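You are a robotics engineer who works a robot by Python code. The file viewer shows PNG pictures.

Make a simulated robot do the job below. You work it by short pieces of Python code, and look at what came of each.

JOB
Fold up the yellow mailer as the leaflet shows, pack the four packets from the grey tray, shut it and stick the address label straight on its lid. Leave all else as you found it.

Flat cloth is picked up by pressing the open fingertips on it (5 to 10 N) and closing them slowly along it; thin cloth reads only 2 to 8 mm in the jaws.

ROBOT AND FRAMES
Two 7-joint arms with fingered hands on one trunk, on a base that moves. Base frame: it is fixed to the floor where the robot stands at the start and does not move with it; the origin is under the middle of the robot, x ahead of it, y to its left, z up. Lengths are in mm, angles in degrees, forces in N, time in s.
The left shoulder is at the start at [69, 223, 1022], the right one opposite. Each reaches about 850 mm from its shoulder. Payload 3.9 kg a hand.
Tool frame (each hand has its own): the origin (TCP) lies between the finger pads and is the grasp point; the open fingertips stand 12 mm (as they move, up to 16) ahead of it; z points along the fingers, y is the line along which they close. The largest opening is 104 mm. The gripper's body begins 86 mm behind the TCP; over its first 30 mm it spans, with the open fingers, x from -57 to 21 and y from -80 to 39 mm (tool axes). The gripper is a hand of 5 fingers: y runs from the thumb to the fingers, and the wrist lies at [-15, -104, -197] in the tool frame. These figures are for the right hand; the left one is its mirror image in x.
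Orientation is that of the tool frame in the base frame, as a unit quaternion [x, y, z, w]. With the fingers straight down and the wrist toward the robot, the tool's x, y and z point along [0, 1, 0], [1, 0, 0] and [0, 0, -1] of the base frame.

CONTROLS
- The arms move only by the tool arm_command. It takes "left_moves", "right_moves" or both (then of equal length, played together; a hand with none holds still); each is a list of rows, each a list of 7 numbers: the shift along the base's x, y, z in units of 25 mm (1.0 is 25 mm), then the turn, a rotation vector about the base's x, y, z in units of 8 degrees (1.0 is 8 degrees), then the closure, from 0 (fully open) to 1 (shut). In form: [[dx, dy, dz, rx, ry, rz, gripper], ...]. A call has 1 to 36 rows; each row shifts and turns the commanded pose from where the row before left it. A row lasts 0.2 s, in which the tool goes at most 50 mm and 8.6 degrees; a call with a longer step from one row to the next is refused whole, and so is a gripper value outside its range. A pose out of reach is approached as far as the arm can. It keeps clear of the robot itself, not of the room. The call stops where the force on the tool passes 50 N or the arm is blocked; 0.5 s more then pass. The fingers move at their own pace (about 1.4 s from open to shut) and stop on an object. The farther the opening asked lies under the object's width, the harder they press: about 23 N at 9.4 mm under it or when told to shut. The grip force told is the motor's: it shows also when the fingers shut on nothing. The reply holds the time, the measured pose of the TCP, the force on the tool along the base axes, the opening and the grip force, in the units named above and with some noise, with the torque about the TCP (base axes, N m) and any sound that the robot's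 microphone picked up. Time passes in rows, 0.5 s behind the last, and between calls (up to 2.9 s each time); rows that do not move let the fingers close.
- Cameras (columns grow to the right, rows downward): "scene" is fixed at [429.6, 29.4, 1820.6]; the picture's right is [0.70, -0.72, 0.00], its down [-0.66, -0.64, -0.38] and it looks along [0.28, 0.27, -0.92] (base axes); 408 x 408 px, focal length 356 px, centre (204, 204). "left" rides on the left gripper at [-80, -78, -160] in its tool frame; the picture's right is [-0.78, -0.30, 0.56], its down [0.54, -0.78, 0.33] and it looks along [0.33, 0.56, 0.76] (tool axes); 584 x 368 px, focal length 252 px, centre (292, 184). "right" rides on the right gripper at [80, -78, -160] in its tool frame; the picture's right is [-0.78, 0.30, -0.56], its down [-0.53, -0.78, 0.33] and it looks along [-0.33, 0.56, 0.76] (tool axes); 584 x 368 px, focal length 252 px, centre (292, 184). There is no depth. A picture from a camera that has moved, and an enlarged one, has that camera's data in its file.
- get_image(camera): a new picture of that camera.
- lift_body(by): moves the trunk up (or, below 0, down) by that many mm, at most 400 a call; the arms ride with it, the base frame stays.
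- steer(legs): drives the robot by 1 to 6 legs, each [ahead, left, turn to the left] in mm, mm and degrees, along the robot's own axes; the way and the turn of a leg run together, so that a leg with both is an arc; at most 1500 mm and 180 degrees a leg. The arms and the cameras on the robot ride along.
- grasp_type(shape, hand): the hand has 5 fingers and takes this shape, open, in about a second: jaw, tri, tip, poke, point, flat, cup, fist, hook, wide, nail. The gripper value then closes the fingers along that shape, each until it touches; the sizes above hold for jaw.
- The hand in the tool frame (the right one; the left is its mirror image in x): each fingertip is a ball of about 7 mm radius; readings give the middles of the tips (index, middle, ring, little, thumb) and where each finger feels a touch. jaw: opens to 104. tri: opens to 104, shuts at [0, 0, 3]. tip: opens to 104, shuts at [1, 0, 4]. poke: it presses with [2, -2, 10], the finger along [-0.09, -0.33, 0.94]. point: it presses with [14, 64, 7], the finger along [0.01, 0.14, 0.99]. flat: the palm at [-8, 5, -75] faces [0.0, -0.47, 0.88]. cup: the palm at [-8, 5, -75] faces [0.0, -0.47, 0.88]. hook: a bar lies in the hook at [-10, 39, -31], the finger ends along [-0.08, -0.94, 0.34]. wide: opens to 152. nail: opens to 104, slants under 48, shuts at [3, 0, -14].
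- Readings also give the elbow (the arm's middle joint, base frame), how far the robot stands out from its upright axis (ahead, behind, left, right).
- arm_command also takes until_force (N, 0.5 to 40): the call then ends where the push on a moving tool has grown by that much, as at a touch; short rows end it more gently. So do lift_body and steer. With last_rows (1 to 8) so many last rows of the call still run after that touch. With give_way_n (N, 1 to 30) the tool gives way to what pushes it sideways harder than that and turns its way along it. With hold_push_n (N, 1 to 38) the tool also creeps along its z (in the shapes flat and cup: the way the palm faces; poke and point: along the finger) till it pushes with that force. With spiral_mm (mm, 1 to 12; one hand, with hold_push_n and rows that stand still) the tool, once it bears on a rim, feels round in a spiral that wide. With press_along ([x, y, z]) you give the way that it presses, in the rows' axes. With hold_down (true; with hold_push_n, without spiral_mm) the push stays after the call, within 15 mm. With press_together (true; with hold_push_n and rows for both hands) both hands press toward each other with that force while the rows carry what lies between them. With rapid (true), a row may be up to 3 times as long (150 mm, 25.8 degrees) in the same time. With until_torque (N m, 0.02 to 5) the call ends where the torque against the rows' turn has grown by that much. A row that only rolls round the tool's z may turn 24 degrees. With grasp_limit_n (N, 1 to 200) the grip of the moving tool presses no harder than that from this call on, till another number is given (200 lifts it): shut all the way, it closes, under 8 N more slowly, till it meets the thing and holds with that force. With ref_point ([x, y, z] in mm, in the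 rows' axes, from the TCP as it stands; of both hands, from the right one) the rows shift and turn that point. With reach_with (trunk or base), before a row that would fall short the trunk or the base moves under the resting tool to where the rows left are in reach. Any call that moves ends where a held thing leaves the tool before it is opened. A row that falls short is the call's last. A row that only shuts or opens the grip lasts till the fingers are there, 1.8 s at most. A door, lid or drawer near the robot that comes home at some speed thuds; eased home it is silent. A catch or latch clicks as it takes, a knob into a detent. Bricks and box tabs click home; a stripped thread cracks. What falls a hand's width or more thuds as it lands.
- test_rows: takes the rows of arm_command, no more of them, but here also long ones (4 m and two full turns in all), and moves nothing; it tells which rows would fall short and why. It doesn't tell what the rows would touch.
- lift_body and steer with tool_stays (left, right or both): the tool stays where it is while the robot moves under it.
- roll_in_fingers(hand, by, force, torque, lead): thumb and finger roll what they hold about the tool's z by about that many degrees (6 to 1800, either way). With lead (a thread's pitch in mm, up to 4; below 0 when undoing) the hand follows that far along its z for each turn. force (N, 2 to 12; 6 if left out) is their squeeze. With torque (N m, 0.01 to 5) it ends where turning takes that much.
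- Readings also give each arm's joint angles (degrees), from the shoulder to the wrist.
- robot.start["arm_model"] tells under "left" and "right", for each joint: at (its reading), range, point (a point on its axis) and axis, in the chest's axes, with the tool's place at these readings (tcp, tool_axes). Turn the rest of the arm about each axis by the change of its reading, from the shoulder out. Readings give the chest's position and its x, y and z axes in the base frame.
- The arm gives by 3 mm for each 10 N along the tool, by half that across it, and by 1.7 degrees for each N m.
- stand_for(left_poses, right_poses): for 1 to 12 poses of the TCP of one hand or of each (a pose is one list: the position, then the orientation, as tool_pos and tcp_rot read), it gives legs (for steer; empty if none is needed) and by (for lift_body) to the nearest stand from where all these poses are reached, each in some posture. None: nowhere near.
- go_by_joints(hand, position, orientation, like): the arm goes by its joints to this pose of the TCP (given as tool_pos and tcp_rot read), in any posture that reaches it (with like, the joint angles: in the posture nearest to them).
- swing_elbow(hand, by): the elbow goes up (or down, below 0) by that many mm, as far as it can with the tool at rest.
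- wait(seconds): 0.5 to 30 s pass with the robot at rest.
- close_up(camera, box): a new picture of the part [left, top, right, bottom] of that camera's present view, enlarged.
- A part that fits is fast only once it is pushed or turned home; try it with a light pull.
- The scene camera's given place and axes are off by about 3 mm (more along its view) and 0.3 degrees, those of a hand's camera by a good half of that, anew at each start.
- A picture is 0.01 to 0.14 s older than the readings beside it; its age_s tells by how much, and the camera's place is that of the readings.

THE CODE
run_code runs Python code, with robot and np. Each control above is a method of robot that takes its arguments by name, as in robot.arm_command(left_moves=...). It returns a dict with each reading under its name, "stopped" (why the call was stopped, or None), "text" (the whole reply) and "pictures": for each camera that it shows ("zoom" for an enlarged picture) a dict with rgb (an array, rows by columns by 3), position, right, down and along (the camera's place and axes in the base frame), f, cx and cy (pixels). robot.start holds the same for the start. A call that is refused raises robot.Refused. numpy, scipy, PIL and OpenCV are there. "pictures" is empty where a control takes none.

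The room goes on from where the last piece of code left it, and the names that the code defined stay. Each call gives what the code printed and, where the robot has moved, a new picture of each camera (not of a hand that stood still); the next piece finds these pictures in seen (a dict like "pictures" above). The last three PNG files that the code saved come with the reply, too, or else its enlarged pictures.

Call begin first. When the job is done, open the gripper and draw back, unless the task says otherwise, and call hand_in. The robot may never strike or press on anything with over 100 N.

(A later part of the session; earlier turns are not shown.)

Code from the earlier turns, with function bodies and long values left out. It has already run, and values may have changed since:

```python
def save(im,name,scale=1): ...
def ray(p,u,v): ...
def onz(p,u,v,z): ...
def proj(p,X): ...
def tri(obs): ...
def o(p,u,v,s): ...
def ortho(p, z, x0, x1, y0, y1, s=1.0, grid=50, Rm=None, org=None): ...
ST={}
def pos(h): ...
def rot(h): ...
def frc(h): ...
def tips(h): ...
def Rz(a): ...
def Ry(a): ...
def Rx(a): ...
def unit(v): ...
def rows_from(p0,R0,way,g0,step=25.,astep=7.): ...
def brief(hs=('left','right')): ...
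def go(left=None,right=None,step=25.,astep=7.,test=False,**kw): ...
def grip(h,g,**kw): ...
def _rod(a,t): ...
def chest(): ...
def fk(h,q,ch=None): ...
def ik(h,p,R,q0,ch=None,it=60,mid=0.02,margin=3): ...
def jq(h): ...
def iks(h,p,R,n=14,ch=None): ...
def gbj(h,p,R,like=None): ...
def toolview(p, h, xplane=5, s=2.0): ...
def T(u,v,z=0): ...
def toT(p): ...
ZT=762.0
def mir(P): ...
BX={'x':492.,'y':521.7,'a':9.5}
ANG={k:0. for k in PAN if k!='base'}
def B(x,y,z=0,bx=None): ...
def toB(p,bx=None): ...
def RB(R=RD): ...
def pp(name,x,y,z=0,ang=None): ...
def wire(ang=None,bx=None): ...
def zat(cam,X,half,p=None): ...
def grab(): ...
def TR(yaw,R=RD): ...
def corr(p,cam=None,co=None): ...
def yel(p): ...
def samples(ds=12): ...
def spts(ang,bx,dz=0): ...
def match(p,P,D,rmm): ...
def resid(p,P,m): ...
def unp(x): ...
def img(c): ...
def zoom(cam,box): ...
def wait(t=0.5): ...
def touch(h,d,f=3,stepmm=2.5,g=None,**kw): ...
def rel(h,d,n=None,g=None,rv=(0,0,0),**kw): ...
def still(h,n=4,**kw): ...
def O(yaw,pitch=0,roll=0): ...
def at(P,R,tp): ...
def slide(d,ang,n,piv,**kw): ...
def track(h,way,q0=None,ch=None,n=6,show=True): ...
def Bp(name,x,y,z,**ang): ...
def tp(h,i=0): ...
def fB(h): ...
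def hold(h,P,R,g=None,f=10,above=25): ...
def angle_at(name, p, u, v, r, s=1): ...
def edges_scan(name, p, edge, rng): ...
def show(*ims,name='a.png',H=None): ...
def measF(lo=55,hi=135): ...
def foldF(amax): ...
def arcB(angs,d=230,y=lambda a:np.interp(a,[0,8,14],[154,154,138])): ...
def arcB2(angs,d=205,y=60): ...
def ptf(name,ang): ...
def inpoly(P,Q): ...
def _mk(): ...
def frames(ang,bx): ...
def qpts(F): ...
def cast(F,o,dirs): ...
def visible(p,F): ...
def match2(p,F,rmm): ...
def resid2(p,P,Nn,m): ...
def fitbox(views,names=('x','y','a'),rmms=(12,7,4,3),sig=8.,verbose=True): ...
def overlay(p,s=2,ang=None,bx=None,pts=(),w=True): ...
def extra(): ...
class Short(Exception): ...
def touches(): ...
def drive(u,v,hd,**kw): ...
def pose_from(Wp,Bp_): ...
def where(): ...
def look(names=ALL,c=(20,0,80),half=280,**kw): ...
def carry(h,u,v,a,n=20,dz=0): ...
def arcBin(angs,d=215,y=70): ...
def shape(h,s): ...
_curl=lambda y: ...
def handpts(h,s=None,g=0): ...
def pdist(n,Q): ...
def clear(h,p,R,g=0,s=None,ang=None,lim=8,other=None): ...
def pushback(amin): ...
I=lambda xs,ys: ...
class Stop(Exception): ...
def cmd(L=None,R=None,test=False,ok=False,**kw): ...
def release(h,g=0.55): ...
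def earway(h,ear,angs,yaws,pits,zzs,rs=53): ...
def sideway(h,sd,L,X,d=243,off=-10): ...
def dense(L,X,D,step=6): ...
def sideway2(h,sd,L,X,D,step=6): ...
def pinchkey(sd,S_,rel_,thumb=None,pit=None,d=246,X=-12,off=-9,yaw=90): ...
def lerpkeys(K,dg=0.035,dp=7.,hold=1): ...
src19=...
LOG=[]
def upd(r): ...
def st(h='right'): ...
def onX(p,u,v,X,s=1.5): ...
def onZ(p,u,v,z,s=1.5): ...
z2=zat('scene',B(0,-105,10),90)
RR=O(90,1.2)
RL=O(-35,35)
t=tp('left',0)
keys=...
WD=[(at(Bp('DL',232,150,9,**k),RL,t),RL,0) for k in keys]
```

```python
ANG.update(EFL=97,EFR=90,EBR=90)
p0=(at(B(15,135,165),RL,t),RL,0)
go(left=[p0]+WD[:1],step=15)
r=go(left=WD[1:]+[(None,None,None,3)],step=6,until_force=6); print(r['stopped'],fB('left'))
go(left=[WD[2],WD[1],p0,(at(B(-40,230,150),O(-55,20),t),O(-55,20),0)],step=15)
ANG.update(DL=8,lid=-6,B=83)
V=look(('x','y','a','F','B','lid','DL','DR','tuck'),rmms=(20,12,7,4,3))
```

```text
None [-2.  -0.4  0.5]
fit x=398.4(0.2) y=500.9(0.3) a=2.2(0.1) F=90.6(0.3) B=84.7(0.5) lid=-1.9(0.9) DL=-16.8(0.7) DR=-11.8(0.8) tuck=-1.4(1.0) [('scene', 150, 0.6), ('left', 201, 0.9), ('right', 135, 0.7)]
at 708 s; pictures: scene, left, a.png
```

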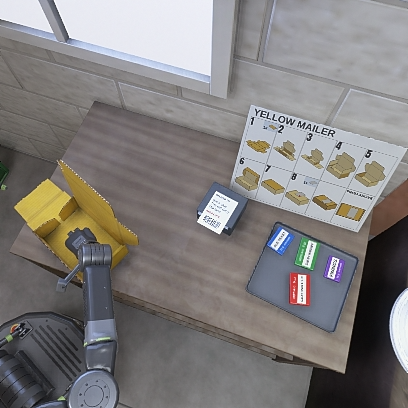

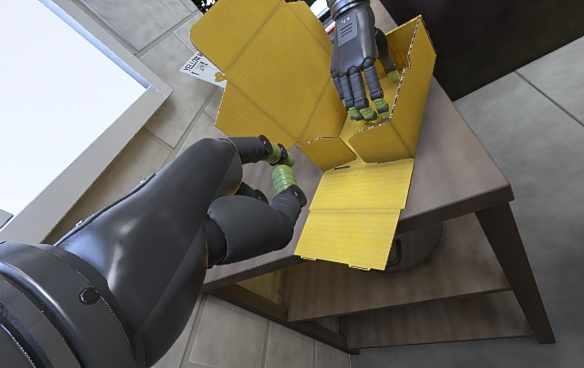

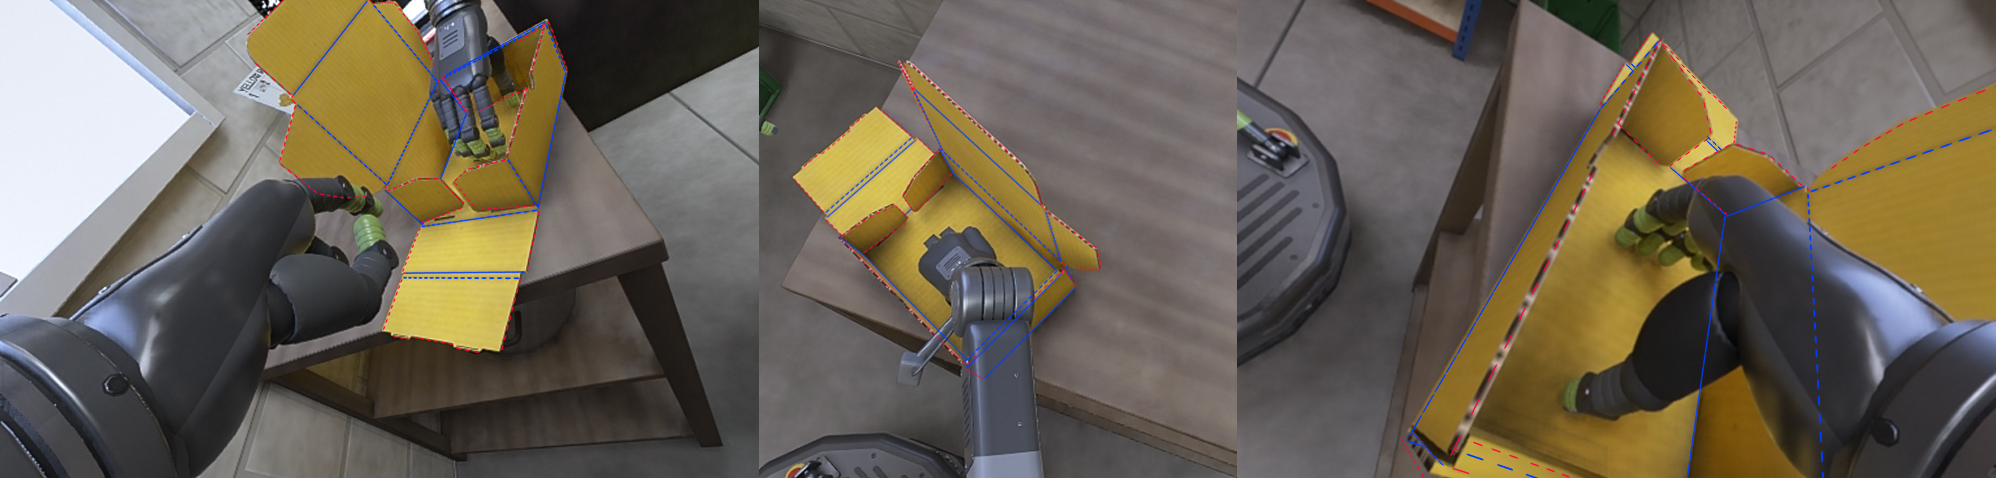

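```python
rel('right',[0,0,15])
RR=O(90,0.5)
go(right=[(B(-12,-36,27),RR,0.45),(None,None,None,3)])
hold('right',B(-12,-36,12),RR,0.45,f=20,above=10); print(toB(tips('right')))
go(left=[(B(-50,380,120),O(-75,22),0)])
shape('left','flat'); t=tp('left',1)
R0=O(-72,22)
pre=[(at(B(-55,305,60),R0,t),R0,0),(at(B(-55,300,-38),R0,t),R0,0),(at(B(-46,240,-36),R0,t),R0,0)]
for w in pre: print(clear('left',w[0],w[1],lim=14))
L=[(-12,0,72,22),(0,0,72,22),(10,0,76,22),(22,0,80,22),(45,0,86,20),(70,0,88,18),(88,0,88,15)]
W=sideway2('left','L',L,[-46,-46,-44,-30,-10,-8,-8],[242,242,242,242,243,245,246])
for w in W[:7]: print(clear('left',w[0],w[1],lim=10,ang={'SL':45}))
go(left=pre+W,test=True)
```

```text
right p [390.  466.3 774.9] F [-0.4 -0.7 20.2] T [-0.09, 0.12, 0.05] w 57.6 gf 4.9 J [ 76  25 -86  78 101 -54 -48]
[[-15.7   1.1   9. ]
 [  1.6   0.9   9.2]
 [ 17.4   1.9  12.3]
 [ 31.9   3.   25.3]
 [-10.  -71.    9.8]]


IL/middle2:10 IL/middle1:12







every row is in reach
at 716 s; pictures: scene, right, left
```

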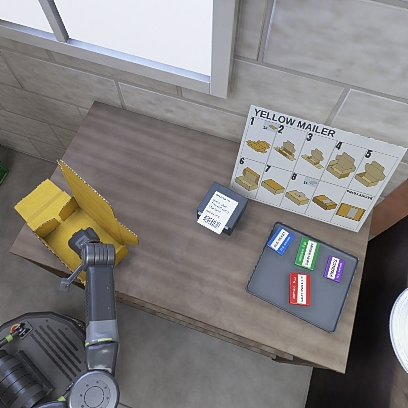

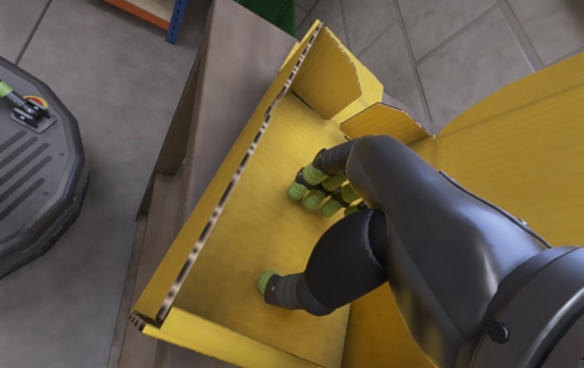

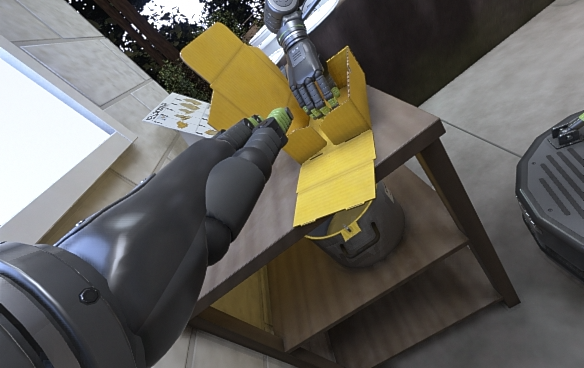

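```python
go(left=pre,step=18); print(toB(tips('left')[1]))
r=go(left=W+[(None,None,None,2)],step=8,until_force=7); print(r['stopped'],fB('left'),toB(tips('left')[1]))
assert not r['stopped']
L=[(88,0,88,15),(90,4,88,15),(90,30,88,12),(90,62,88,8)]
W=sideway2('left','L',L,[-8]*4,[246]*4)
r=go(left=W+[(None,None,None,3)],step=8,until_force=8); print(r['stopped'],fB('left'),toB(tips('left')[1])); touches()
ANG.update(SL=90,ML=28,IL=28)
V=look(('x','y','a','F','B','lid','SL','IL'),c=(0,60,60),half=200)
```

```text
[-45.5 240.5 -36.4]
None [-0.3  0.4  0.9] [ -5.6 130.8 127.4]
None [ 0.2  2.4 -0.1] [-10.1  69.9 111.2]
['left_touch: [-, [11.0, 108.0, -13.8], -, -, -]', 'right_touch: [[9.8, 37.3, 11.0], [-7.2, 34.0, 12.6], -, -, [5.2, -42.9, 11.4]]']
fit x=399.2(0.2) y=500.7(0.4) a=2.4(0.1) F=89.3(0.4) B=84.7(0.4) lid=-1.7(0.6) SL=90.3(0.5) IL=30.6(0.8) [('scene', 142, 0.7), ('left', 174, 1.3), ('right', 107, 0.7)]
at 734 s; pictures: scene, left, a.png
```

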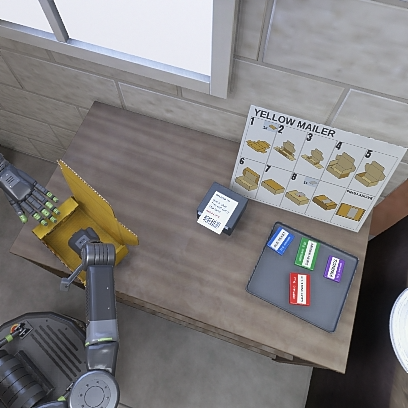

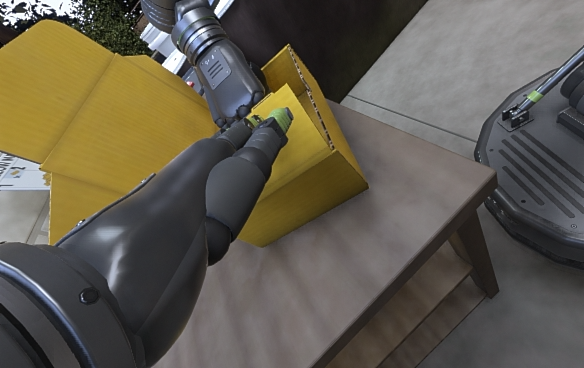

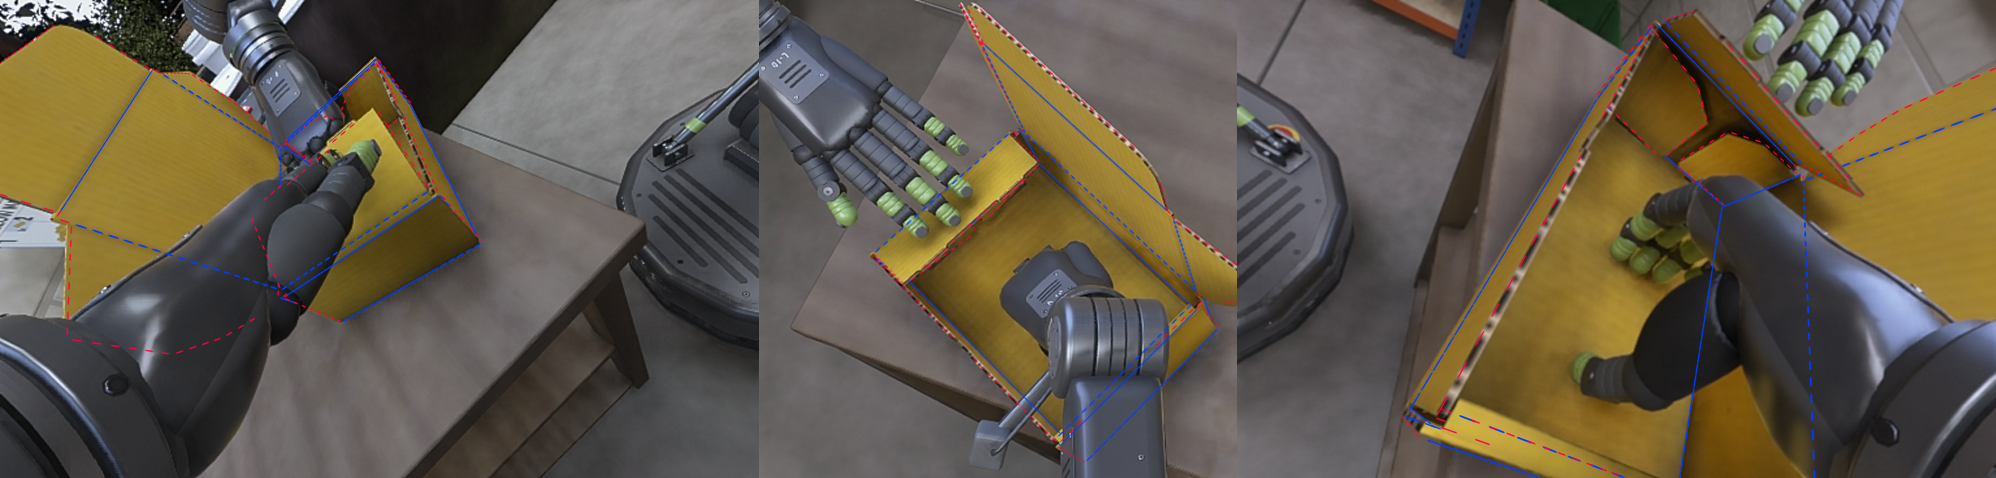

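```python
L=[(90,62,88,8),(90,85,88,2),(90,108,88,-9)]
W=sideway2('left','L',L,[-8]*3,[246,247,248])
r=go(left=W+[(None,None,None,3)],step=8,until_force=6); print(r['stopped'],fB('left'),toB(tips('left')[1]))
assert not r['stopped']
L=[(90,108,88,-9),(90,70,88,0),(80,55,88,5),(60,45,88,8),(45,40,88,10)]
W=sideway2('left','L',L,[-8]*5,[246]*5,step=10)
go(left=W+[(at(B(-10,220,150),O(-80,10),t),O(-80,10),0)],step=15)
shape('left','jaw')
ANG.update(SL=64,ML=31,IL=31)
V=look(('x','y','a','F','B','lid','SL','IL'),c=(0,60,60),half=200,rmms=(15,10,7,4))
K=[pinchkey('L',52,58,pit=38),pinchkey('L',64,62,pit=36),pinchkey('L',90,66,pit=32),pinchkey('L',90,80,(150,50)),pinchkey('L',90,92,(128,50)),pinchkey('L',90,105,(127,48),d=247),pinchkey('L',90,120,(126,43),d=249),pinchkey('L',90,135,(126,35),d=251),pinchkey('L',90,150,(126,26),d=253),pinchkey('L',90,162,(126,19),d=254)]
for i,k in enumerate(K): print(toB(k[0]),round(k[4]),round(k[2],2),clear('left',k[0],k[1],k[2],ang=k[3] if i else None,lim=3))
go(left=[k[:3] for k in K],test=True)
```

```text
None [ 0.6 -0.8  0.7] [-5.3 54.5 68.4]
fit x=399.2(0.2) y=501.7(0.4) a=2.3(0.1) F=89.2(0.4) B=84.5(0.4) lid=-1.2(0.6) SL=67.1(0.7) IL=30.6(0.7) [('scene', 158, 0.8), ('left', 149, 1.2), ('right', 106, 0.7)]
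[-12.  201.3  80. ] 38 0.0 
[-12.  174.3  85.2] 36 0.0 IL/middle3:0 IL/index3:1
[-12.  121.7  77.2] 32 0.0 IL/middle3:-1 IL/index3:0
[-12.  108.2  75. ] 27 0.21 IL/middle3:-1 IL/index3:0
[-12.   95.5  69.5] 26 0.42 IL/middle3:-1 IL/index3:0 SL/thumb3:3
[-12.   93.7  62.4] 18 0.45 IL/middle3:-1 IL/index3:0 SL/thumb3:1
[-12.   93.2  52.3] 10 0.49 IL/middle3:-1 IL/index3:-1 SL/thumb3:0 SL/thumb2:2 IL/ring3:3
[-12.   95.4  40.9] 5 0.54 IL/index3:-1 IL/middle3:-1 SL/thumb3:0 SL/thumb2:1 IL/ring3:2
[-12.   99.6  29.8] 1 0.63 IL/index3:-1 IL/middle3:-1 SL/thumb3:0 SL/thumb2:1 IL/ring3:2
[-12.  104.5  22.1] -1 0.73 IL/index3:-1 IL/middle3:0 SL/thumb3:0 SL/thumb2:1 IL/ring3:2
every row is in reach
at 745 s; pictures: scene, left, a.png
```

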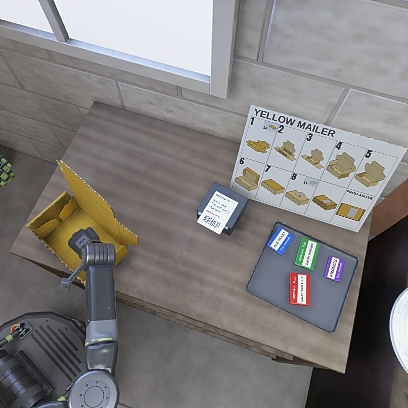

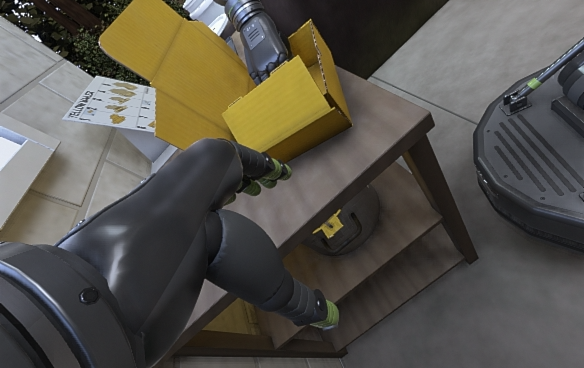

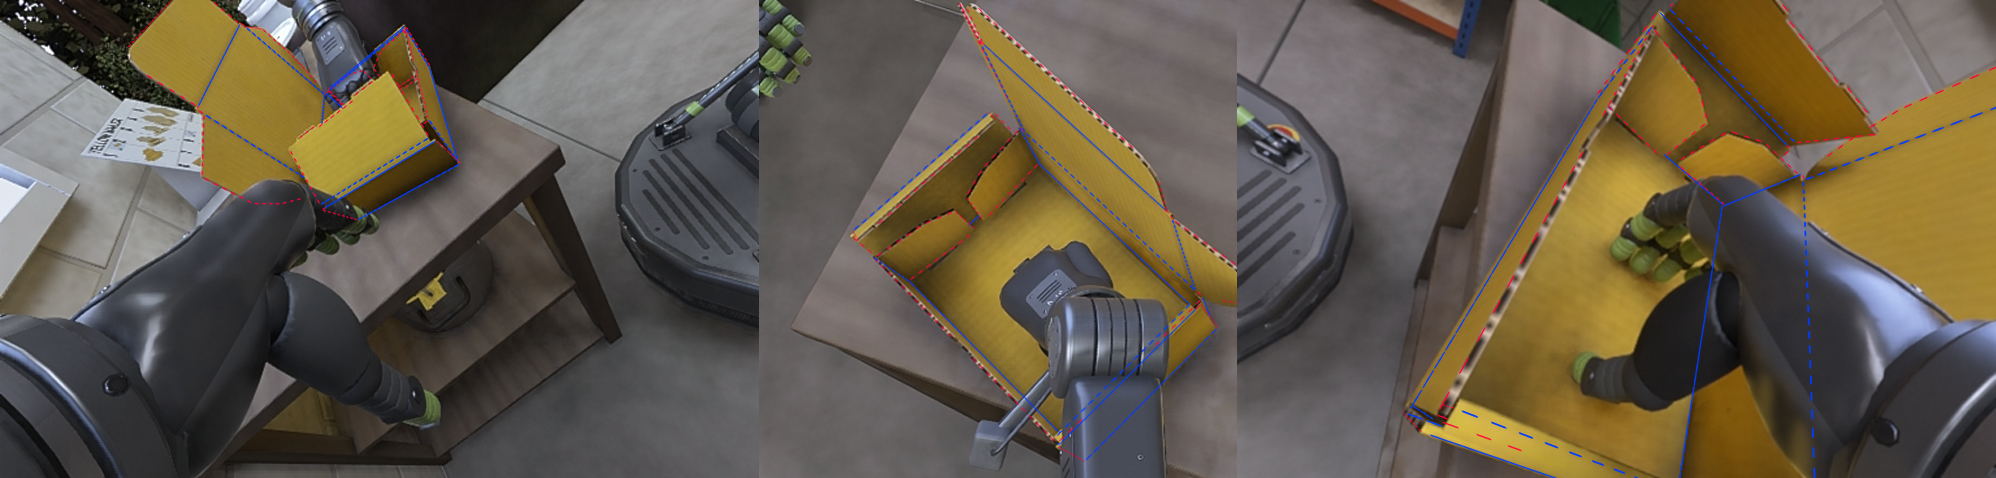

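```python
go(left=[(K[0][0]+Rz(BX['a']).apply([0,25,25]),K[0][1],0),K[0][:3]],step=18)
r=go(left=lerpkeys(K[:5],hold=1)+[(None,None,None,2)]); st('left')
r=go(left=lerpkeys(K[4:],hold=2)+[(None,None,None,3)],until_force=12); print(r['stopped']); st('left'); touches()
assert not r['stopped']
go(left=[(B(-12,107,17.5),O(-90,-8),0.73)],step=4); st('left')
grip('left',1.0); still('left',3); st('left')
for i in range(4):
    if ST['left_gripper_width']<12 and abs(fB('left')[1])<3: break
    r=rel('left',Rz(BX['a']).apply([0,2,0]),n=1); still('left',2); st('left')
z2=zat('right',B(-40,105,3),40); show(overlay(z2,1.5,w=False))
```

```text
F [ 0.2 -0.2  1.3] w 61.7 gf 0.0 tips [[-16.0, 60.3, 81.4], [1.2, 57.5, 82.2], [16.9, 61.1, 85.8], [-10.3, 128.6, 49.0]]
None
F [-0.8  1.3  2.3] w 30.1 gf 4.1 tips [[-15.2, 81.5, 20.9], [0.5, 79.8, 20.9], [17.3, 81.4, 24.0], [-9.9, 122.7, 21.8]]
['left_touch: [[-6.3, 16.2, 6.6], -, -, -, [0.1, -14.1, 2.7]]', 'right_touch: [[10.5, 37.3, 12.3], [-7.0, 35.1, 12.0], -, -, [4.5, -41.9, 11.4]]']
F [ 0.7 -4.   7.6] w 29.4 gf 1.5 tips [[-18.8, 83.5, 14.6], [-2.5, 82.1, 14.8], [13.9, 83.8, 17.5], [-12.3, 124.8, 20.2]]
F [0.5 5.1 4.8] w 21.8 gf 22.8 tips [[-17.9, 94.7, 13.4], [-1.2, 93.5, 14.7], [15.9, 94.0, 18.1], [-11.9, 123.7, 20.0]]
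F [-0.9  7.5  5.1] w 14.5 gf 23.0 tips [[-17.5, 103.4, 15.2], [-1.3, 102.2, 14.1], [16.0, 101.7, 16.6], [-10.7, 122.5, 18.8]]
F [0.6 3.3 4.1] w 12.9 gf 23.1 tips [[-16.5, 103.5, 13.5], [-1.2, 102.2, 14.6], [16.2, 102.5, 17.3], [-11.7, 122.9, 17.7]]
F [1.1 0.6 3.6] w 12.7 gf 23.5 tips [[-17.3, 104.1, 14.0], [-2.0, 102.7, 15.1], [14.5, 103.1, 18.4], [-12.4, 123.5, 18.2]]
F [ 1.2 -2.   4.2] w 9.7 gf 23.3 tips [[-19.4, 105.8, 14.1], [-2.7, 104.7, 15.3], [12.5, 104.9, 18.8], [-14.1, 122.8, 18.7]]
at 766 s; pictures: scene, left, a.png
```

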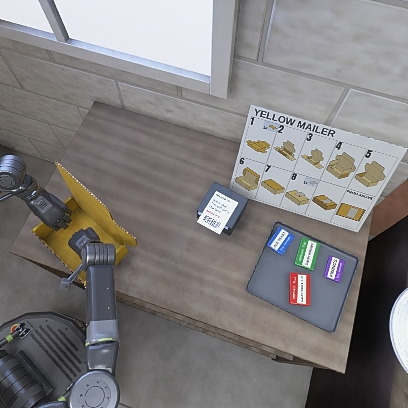

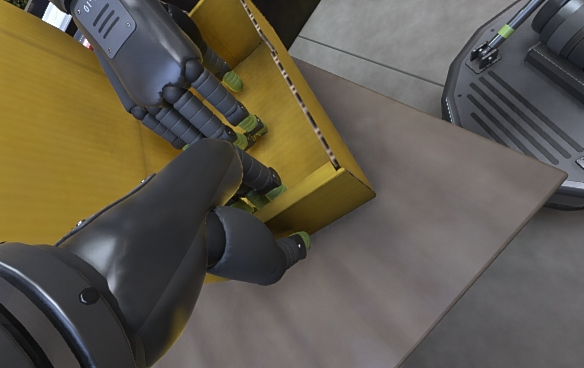

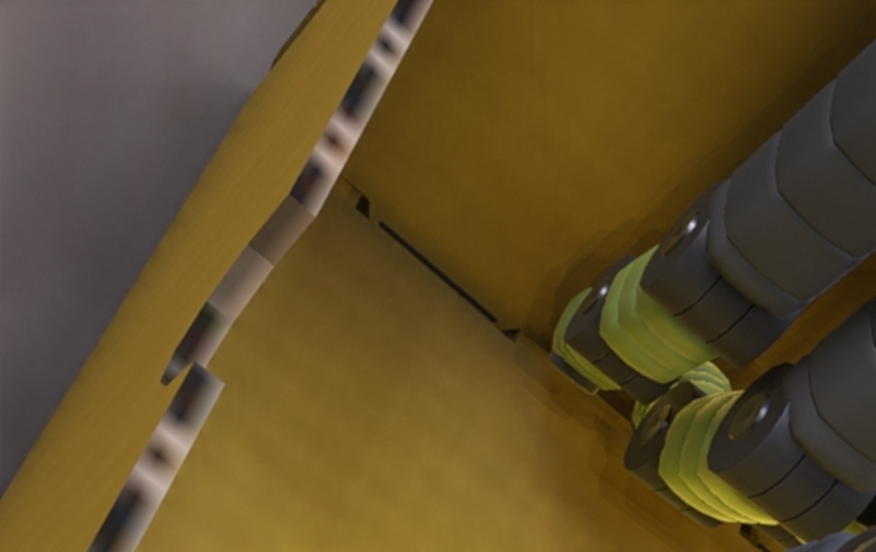

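```python
for g in(0.93,0.88,0.82,0.7):
    grip('left',g,ok=True); still('left',2,ok=True)
st('left')
ANG.update(SL=90,ML=90,IL=90)
go(left=[(B(-12,114,30),O(-90,0),0.7),(B(-12,114,105),O(-90,0),0.7)],step=12)
grip('left',1.0,ok=True)
go(left=[(B(-8,119,95),O(-90,0),1)])
r=touch('left',[0,0,-20],9,stepmm=1.5); st('left'); touches()
z2=zat('right',B(-20,105,3),50); show(overlay(z2,1.5,w=False))
```

```text
SOUND: heard: click, click
  >> heard: click, click
  SOUND: heard: click, click
  >> heard: click, click
F [ 0.3  0.5 -1.1] w 32.6 gf 0.1 tips [[-19.5, 95.1, 11.5], [-2.2, 94.9, 11.6], [14.4, 94.0, 14.9], [-12.6, 140.2, 20.3]]
F [ 0.4 -0.8  1.7] w 0.0 gf 23.0 tips [[-13.5, 115.2, 80.1], [4.1, 117.1, 81.5], [21.3, 114.2, 84.7], [-6.0, 118.4, 83.4]]
['right_touch: [[10.0, 37.4, 11.7], [-6.8, 34.7, 12.8], -, -, [4.7, -41.8, 10.6]]']
at 781 s; pictures: scene, left, a.png
```

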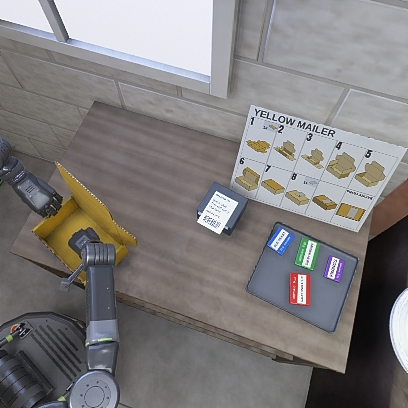

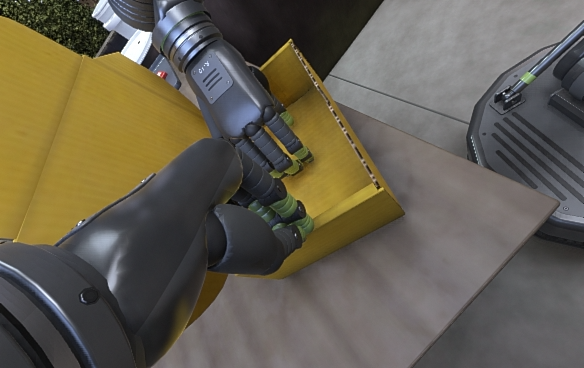

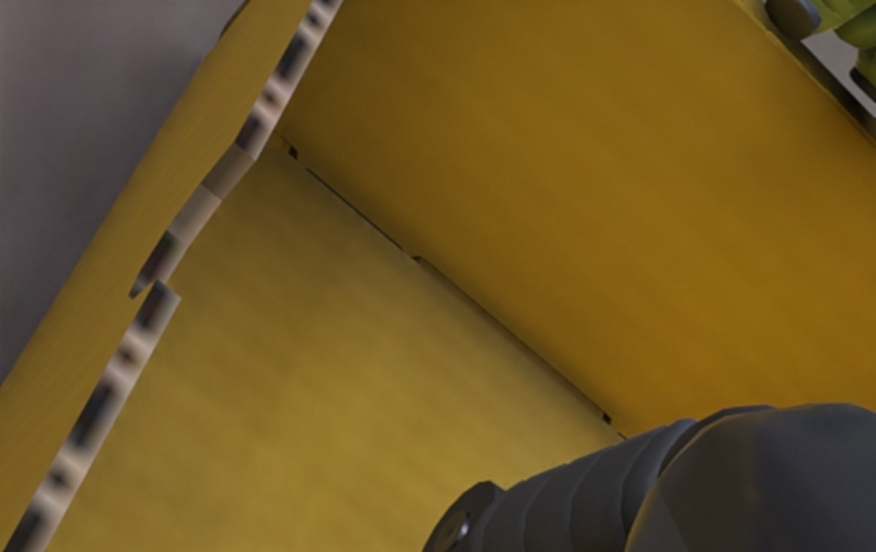

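```python
still('left',8,hold_push_n=8); st('left'); touches()
rel('left',[0,0,30]); rel('right',[0,0,105])
go(left=[(B(-30,215,170),O(-60,5),0.3)],right=[(B(-30,-215,170),O(60,5),0.3)])
V=look(('x','y','a','F','B','lid','DL','DR','tuck')); where()
show(overlay(zat('left',B(0,-105,10),70),1.3,w=False),overlay(zat('right',B(0,105,10),70),1.3,w=False),overlay(zat('scene',B(0,0,40),150),1.3,w=False),name='b.png')
```

```text
F [-0.6  1.2  9. ] w 0.0 gf 23.0 tips [[-13.5, 115.0, 79.9], [4.1, 116.9, 81.2], [21.3, 114.1, 84.4], [-6.0, 118.2, 83.2]]
['right_touch: [[10.6, 36.3, 11.3], [-7.0, 35.1, 11.5], -, -, [3.0, -42.1, 10.9]]']
fit x=399.3(0.2) y=502.9(0.2) a=2.1(0.1) F=89.8(0.3) B=87.1(0.7) lid=-2.5(1.1) DL=-16.6(0.9) DR=-11.6(0.9) tuck=0.3(0.9) [('scene', 163, 1.0), ('left', 204, 1.5), ('right', 204, 0.9)]
box in table frame [  98.6 -212.3] -23.1
at 789 s; pictures: scene, right, left, a.png, b.png
```

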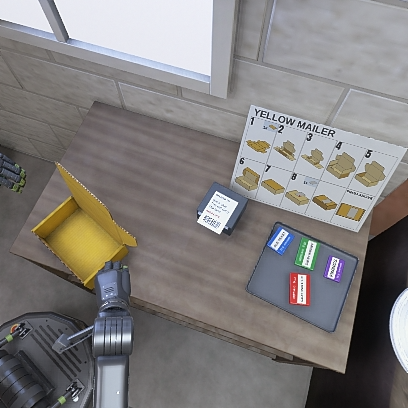

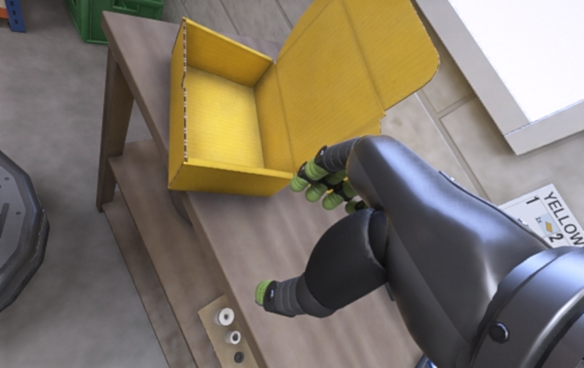

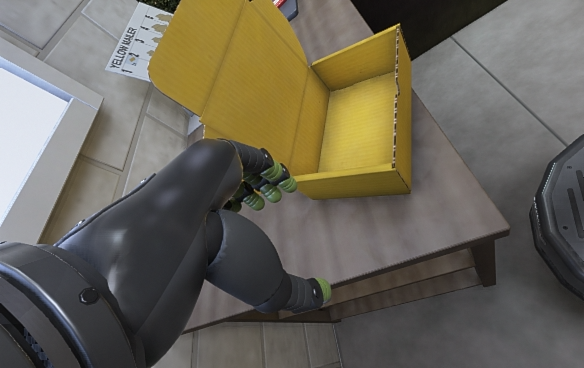

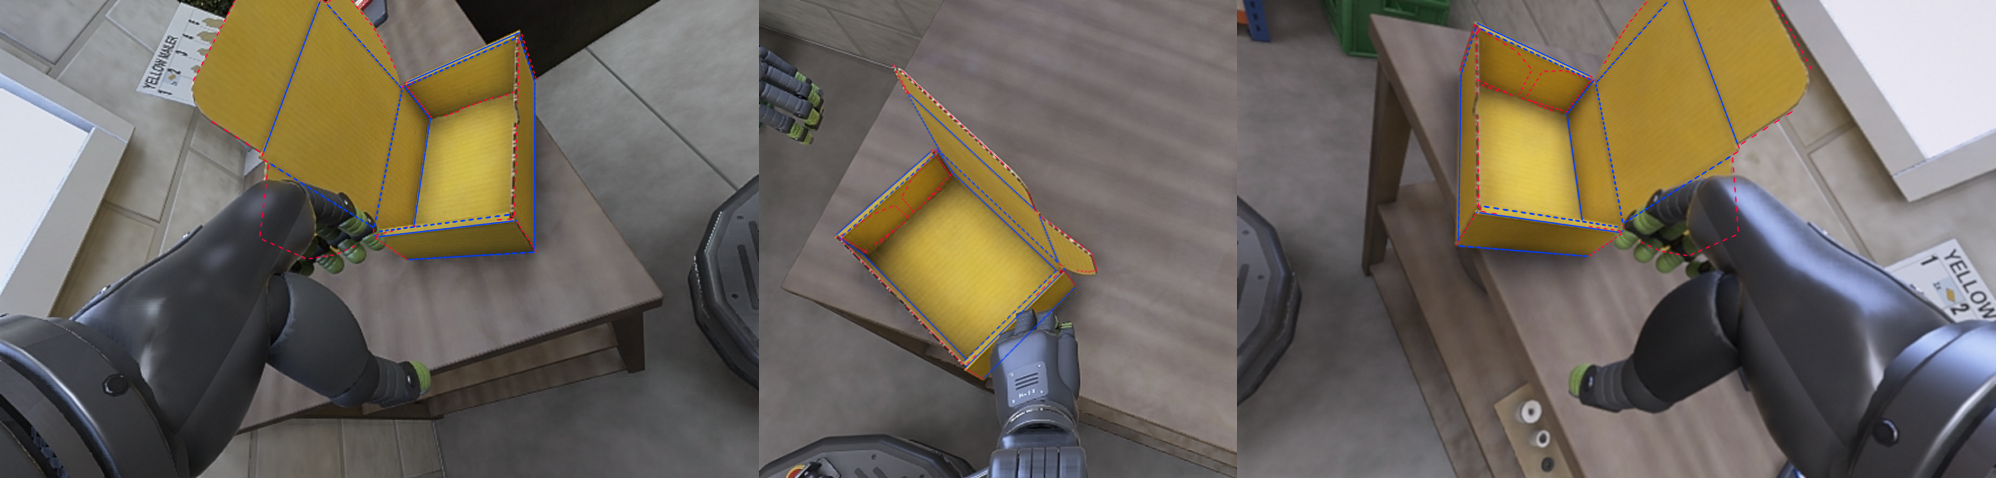

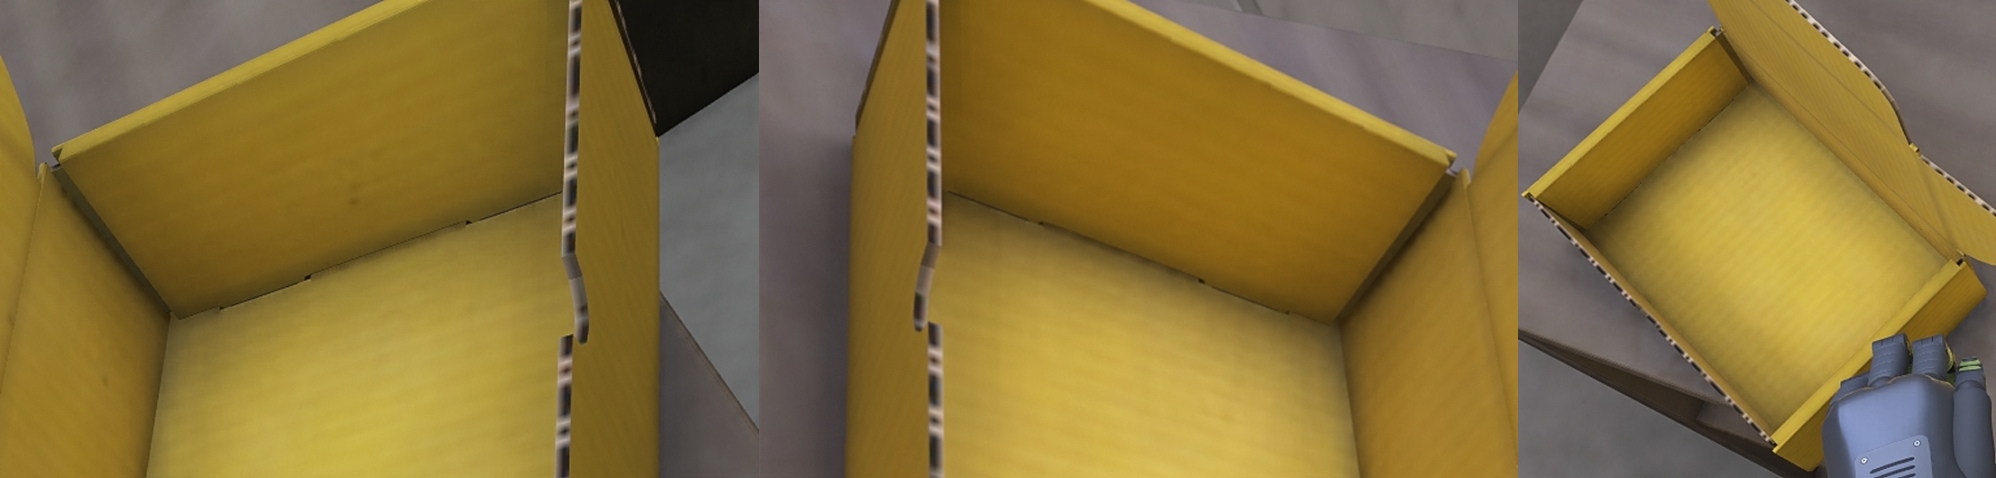

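```python
go(left=[(B(-60,300,220),O(-50,5),0.3)])
drive(-400,-240,-5,tool_stays='right'); brief()
RR=O(90,0)
go(right=[(B(-14,-113.3,125),RR,0.55),(None,None,None,2)])
go(right=[(B(-14,-113.3,45),RR,0.55)],step=12)
grip('right',1,grasp_limit_n=18); still('right',2); st()
carry('right',150,-335,0,n=24,dz=0.5)
release('right',0.55)
rel('right',[0,0,85])
go(left=[(B(-30,230,190),O(-55,5),0.3)],right=[(B(-30,-230,190),O(55,5),0.3)])
V=look(('x','y','a','F','B','lid','DL','DR','tuck')); where()
```

```text
robot at [-404.9 -249.6] -5.3
left p [279.3 722.5 983. ] F [-0.4 -0.3 -0.1] T [-0.01, 0.02, -0.03] w 72.3 gf 0.0 J [ 45  63 -12 106  93 -84 -22]
right p [377.5 282.8 933.5] F [-0.1 -1.1 -0.5] T [0.03, 0.03, -0.03] w 71.3 gf 0.0 J [ 90  60 -83 134  66 -59  38]
F [0.4 0.8 0. ] w 2.0 gf 18.2 tips [[-22.5, -108.5, 41.5], [-4.1, -110.1, 40.8], [11.6, -111.6, 45.1], [-17.5, -127.1, 42.1]]
fit x=513.9(0.2) y=412.2(0.2) a=17.5(0.1) F=90.7(0.3) B=85.7(0.9) lid=-0.3(1.3) DL=-15.7(1.0) DR=-9.6(1.3) tuck=1.3(1.0) [('scene', 217, 0.8), ('left', 199, 1.1), ('right', 209, 1.3)]
box in table frame [ 163.7 -343.2] -7.7
at 817 s; pictures: scene, right, left, a.png
```

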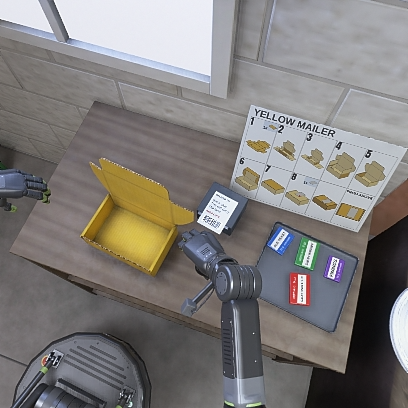

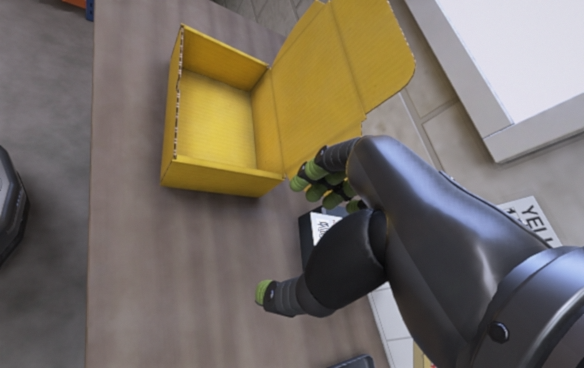

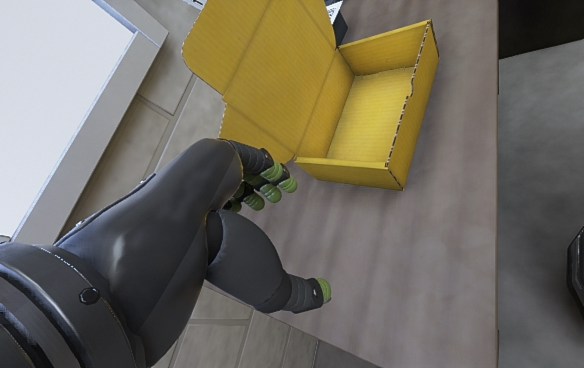

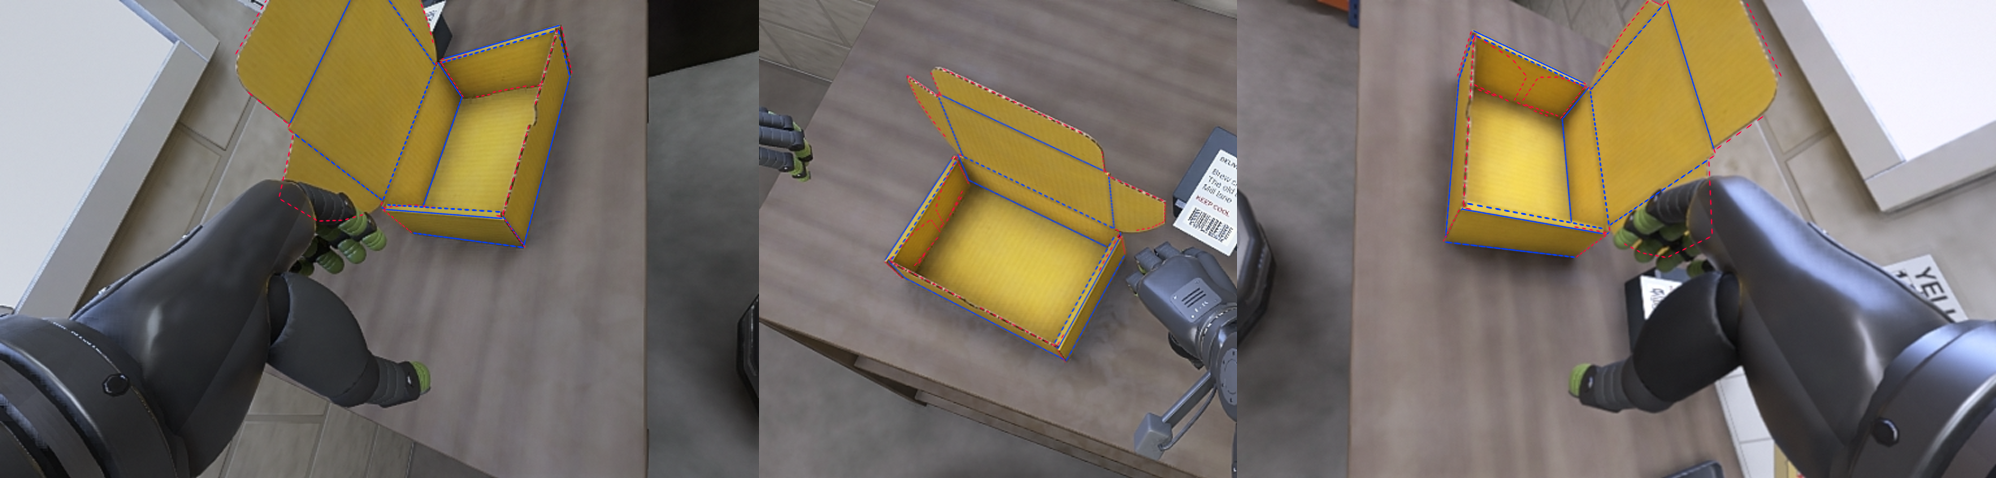

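```python
go(left=[(T(-20,-110,1010),TR(-45),0.3)],right=[(T(20,-520,1010),TR(40),0.3)])
drive(-385,-620,0)
go(right=[(T(190,-900,930),TR(10),0.3)])
zs=zoom('scene',[245,215,360,330]); zr=zat('right',T(300,-860,770),150)
o1=ortho(zs,ZT+18,640,960,-200,140,2.6,grid=20); 
save(o1,'a.png'); save(overlay(zr,2,w=False),'b.png'); save(overlay(zs,2.4,w=False),'c.png')
```

```text
robot at [-380.7 -623.2] 0.3
at 824 s; pictures: scene, right, left, a.png, b.png, c.png
```

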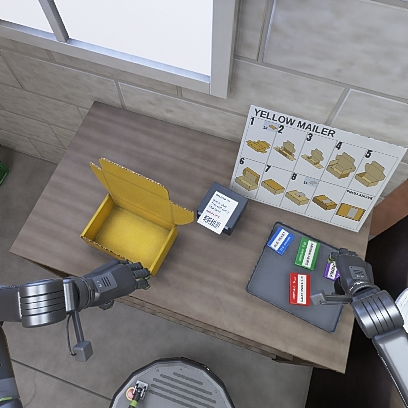

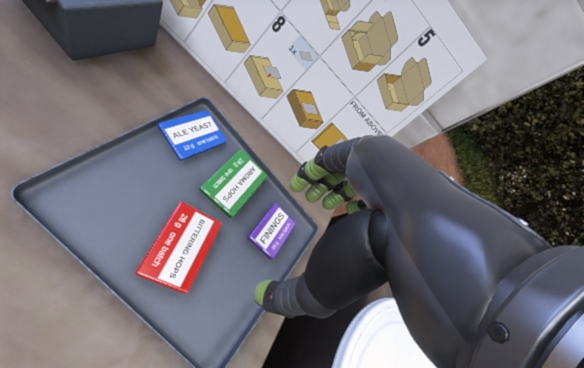

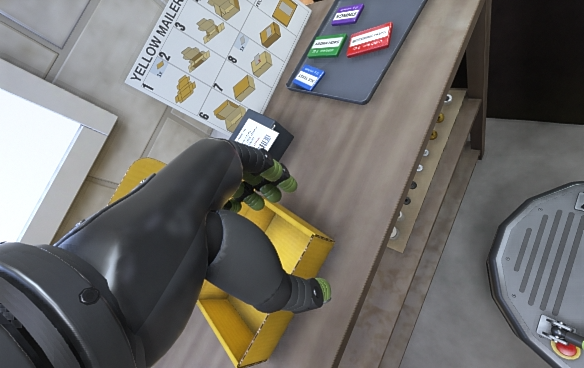

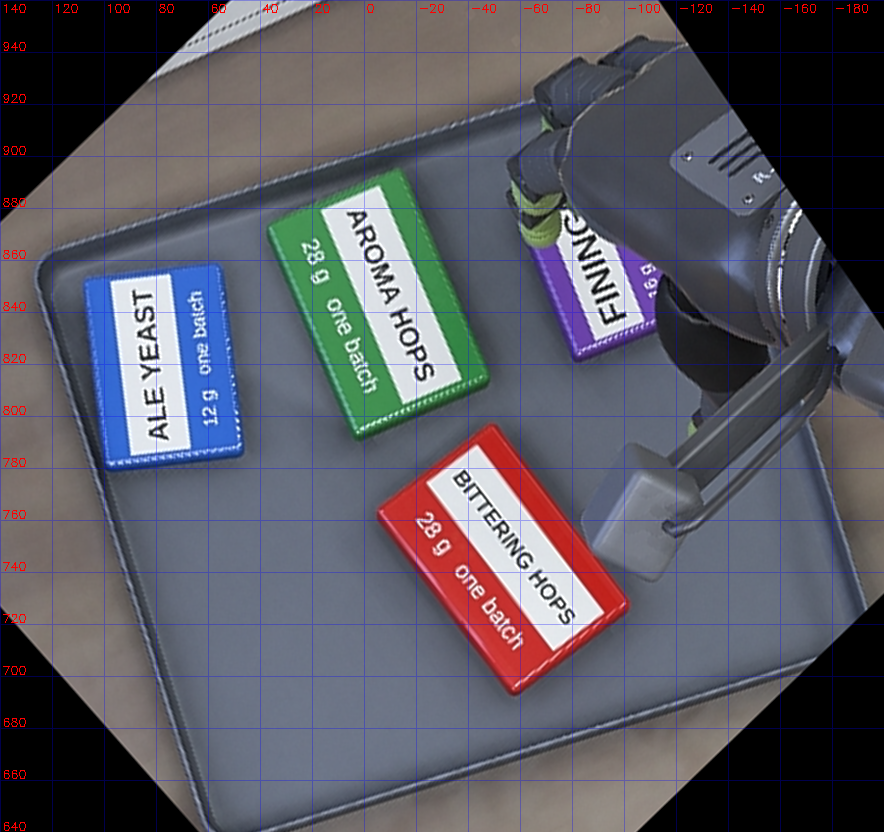

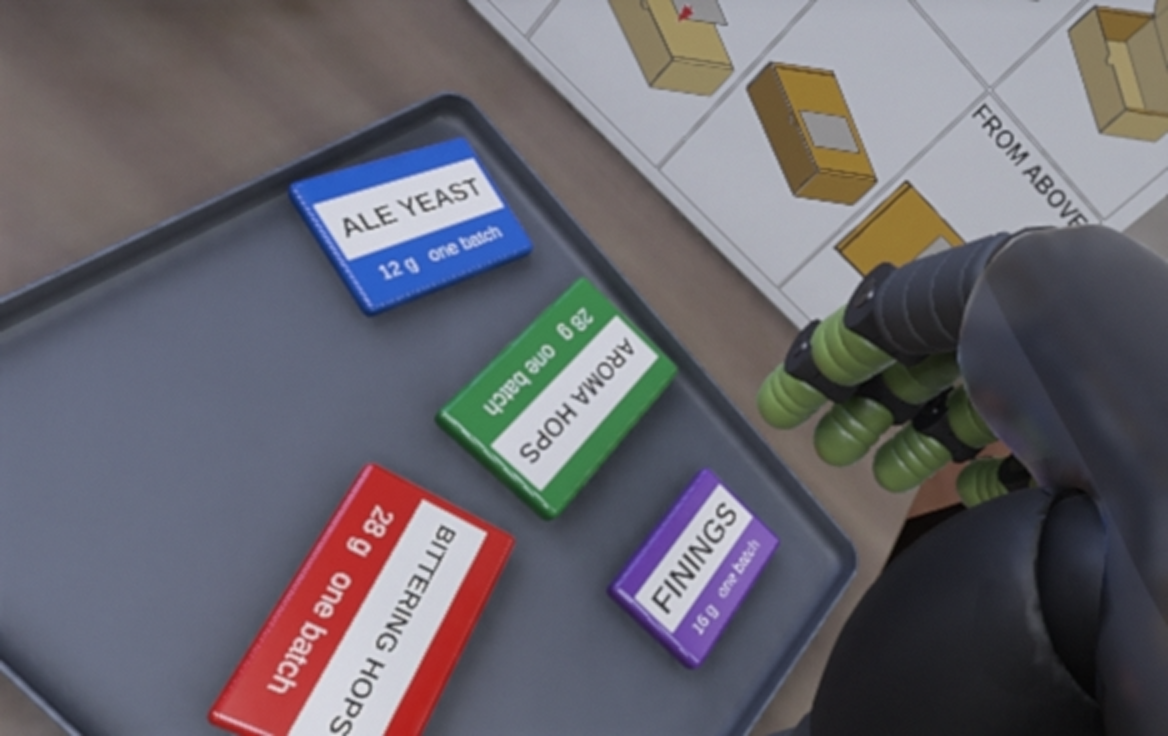

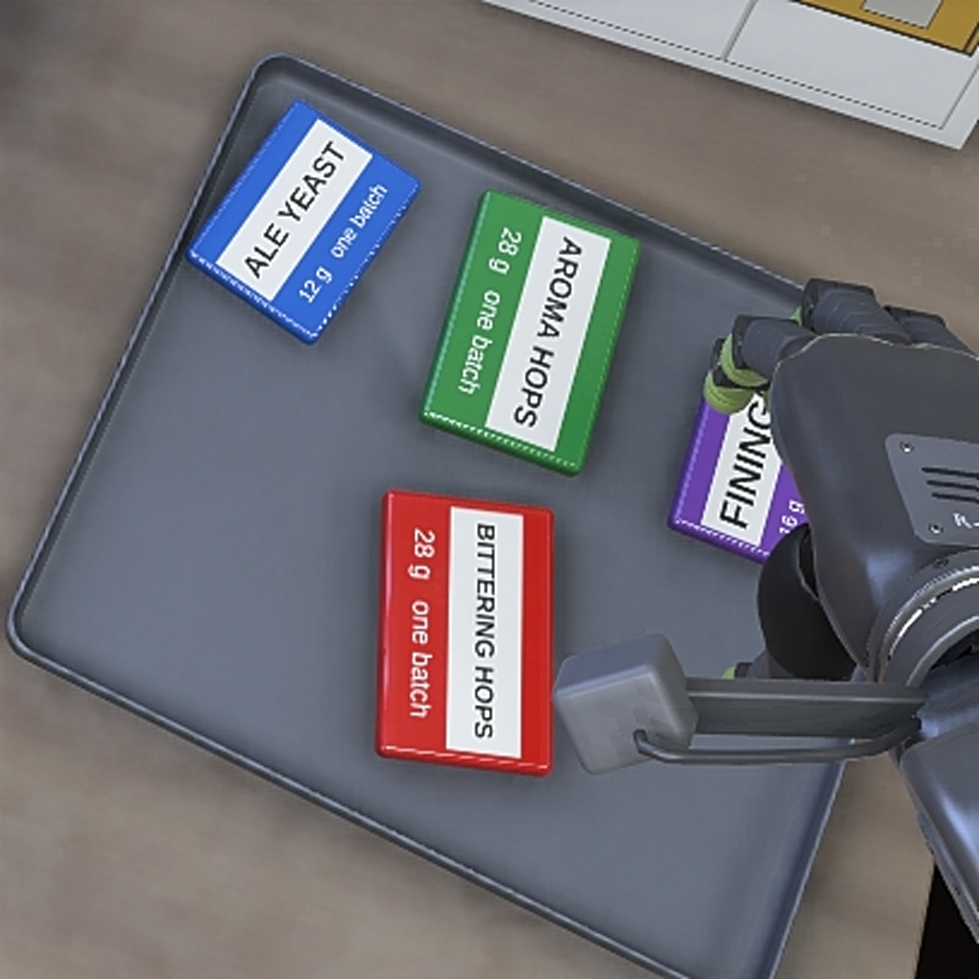

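```python
def t2(a,b): 
    X,e=tri([(zs,a[0]/2.4,a[1]/2.4),(zr,b[0]/2,b[1]/2)]); print(X,e); return X
print('blue');t2((317,116),(474,158));t2((372,155),(504,208));t2((213,262),(313,205));t2((268,301),(343,261))
print('green');t2((545,216),(620,316));t2((610,238),(659,354));t2((486,428),(491,445));t2((553,452),(541,491))
print('red');t2((451,507),(422,499));t2((523,514),(487,531))
print('purple');t2((704,524),(635,598))
print('tray corner');t2((268,58),(452,97))
zs0=corr(p0_:=robot.start['pictures']['scene'],'scene')
zq=zat('right',[810,-20,775],170)
save(ortho(zq,779,640,960,-200,140,2.6,grid=20),'a.png')
```

```text
blue
[854.9  99.2 772.2] [0.6, 0.6]
[857.2  75.5 771.9] [0.6, 0.6]
[786.3  90.9 773.1] [0.3, 0.3]
[787.9  67.8 773.6] [1.1, 1.1]
green
[880.7  16.4 776.5] [0.2, 0.2]
[889.8  -4.9 776.9] [0.7, 0.7]
[802.6 -15.4 782.8] [0.7, 0.7]
[814.1 -37.4 777.8] [0.5, 0.5]
red
[772.1 -23.7 784.3] [0.7, 0.7]
[787.3 -42.7 783.9] [0.8, 0.8]
purple
[835.3 -90.6 764.8] [1.0, 1.0]
tray corner
[858.4 126.3 773.7] [1.3, 1.3]
at 824 s; pictures: a.png
```

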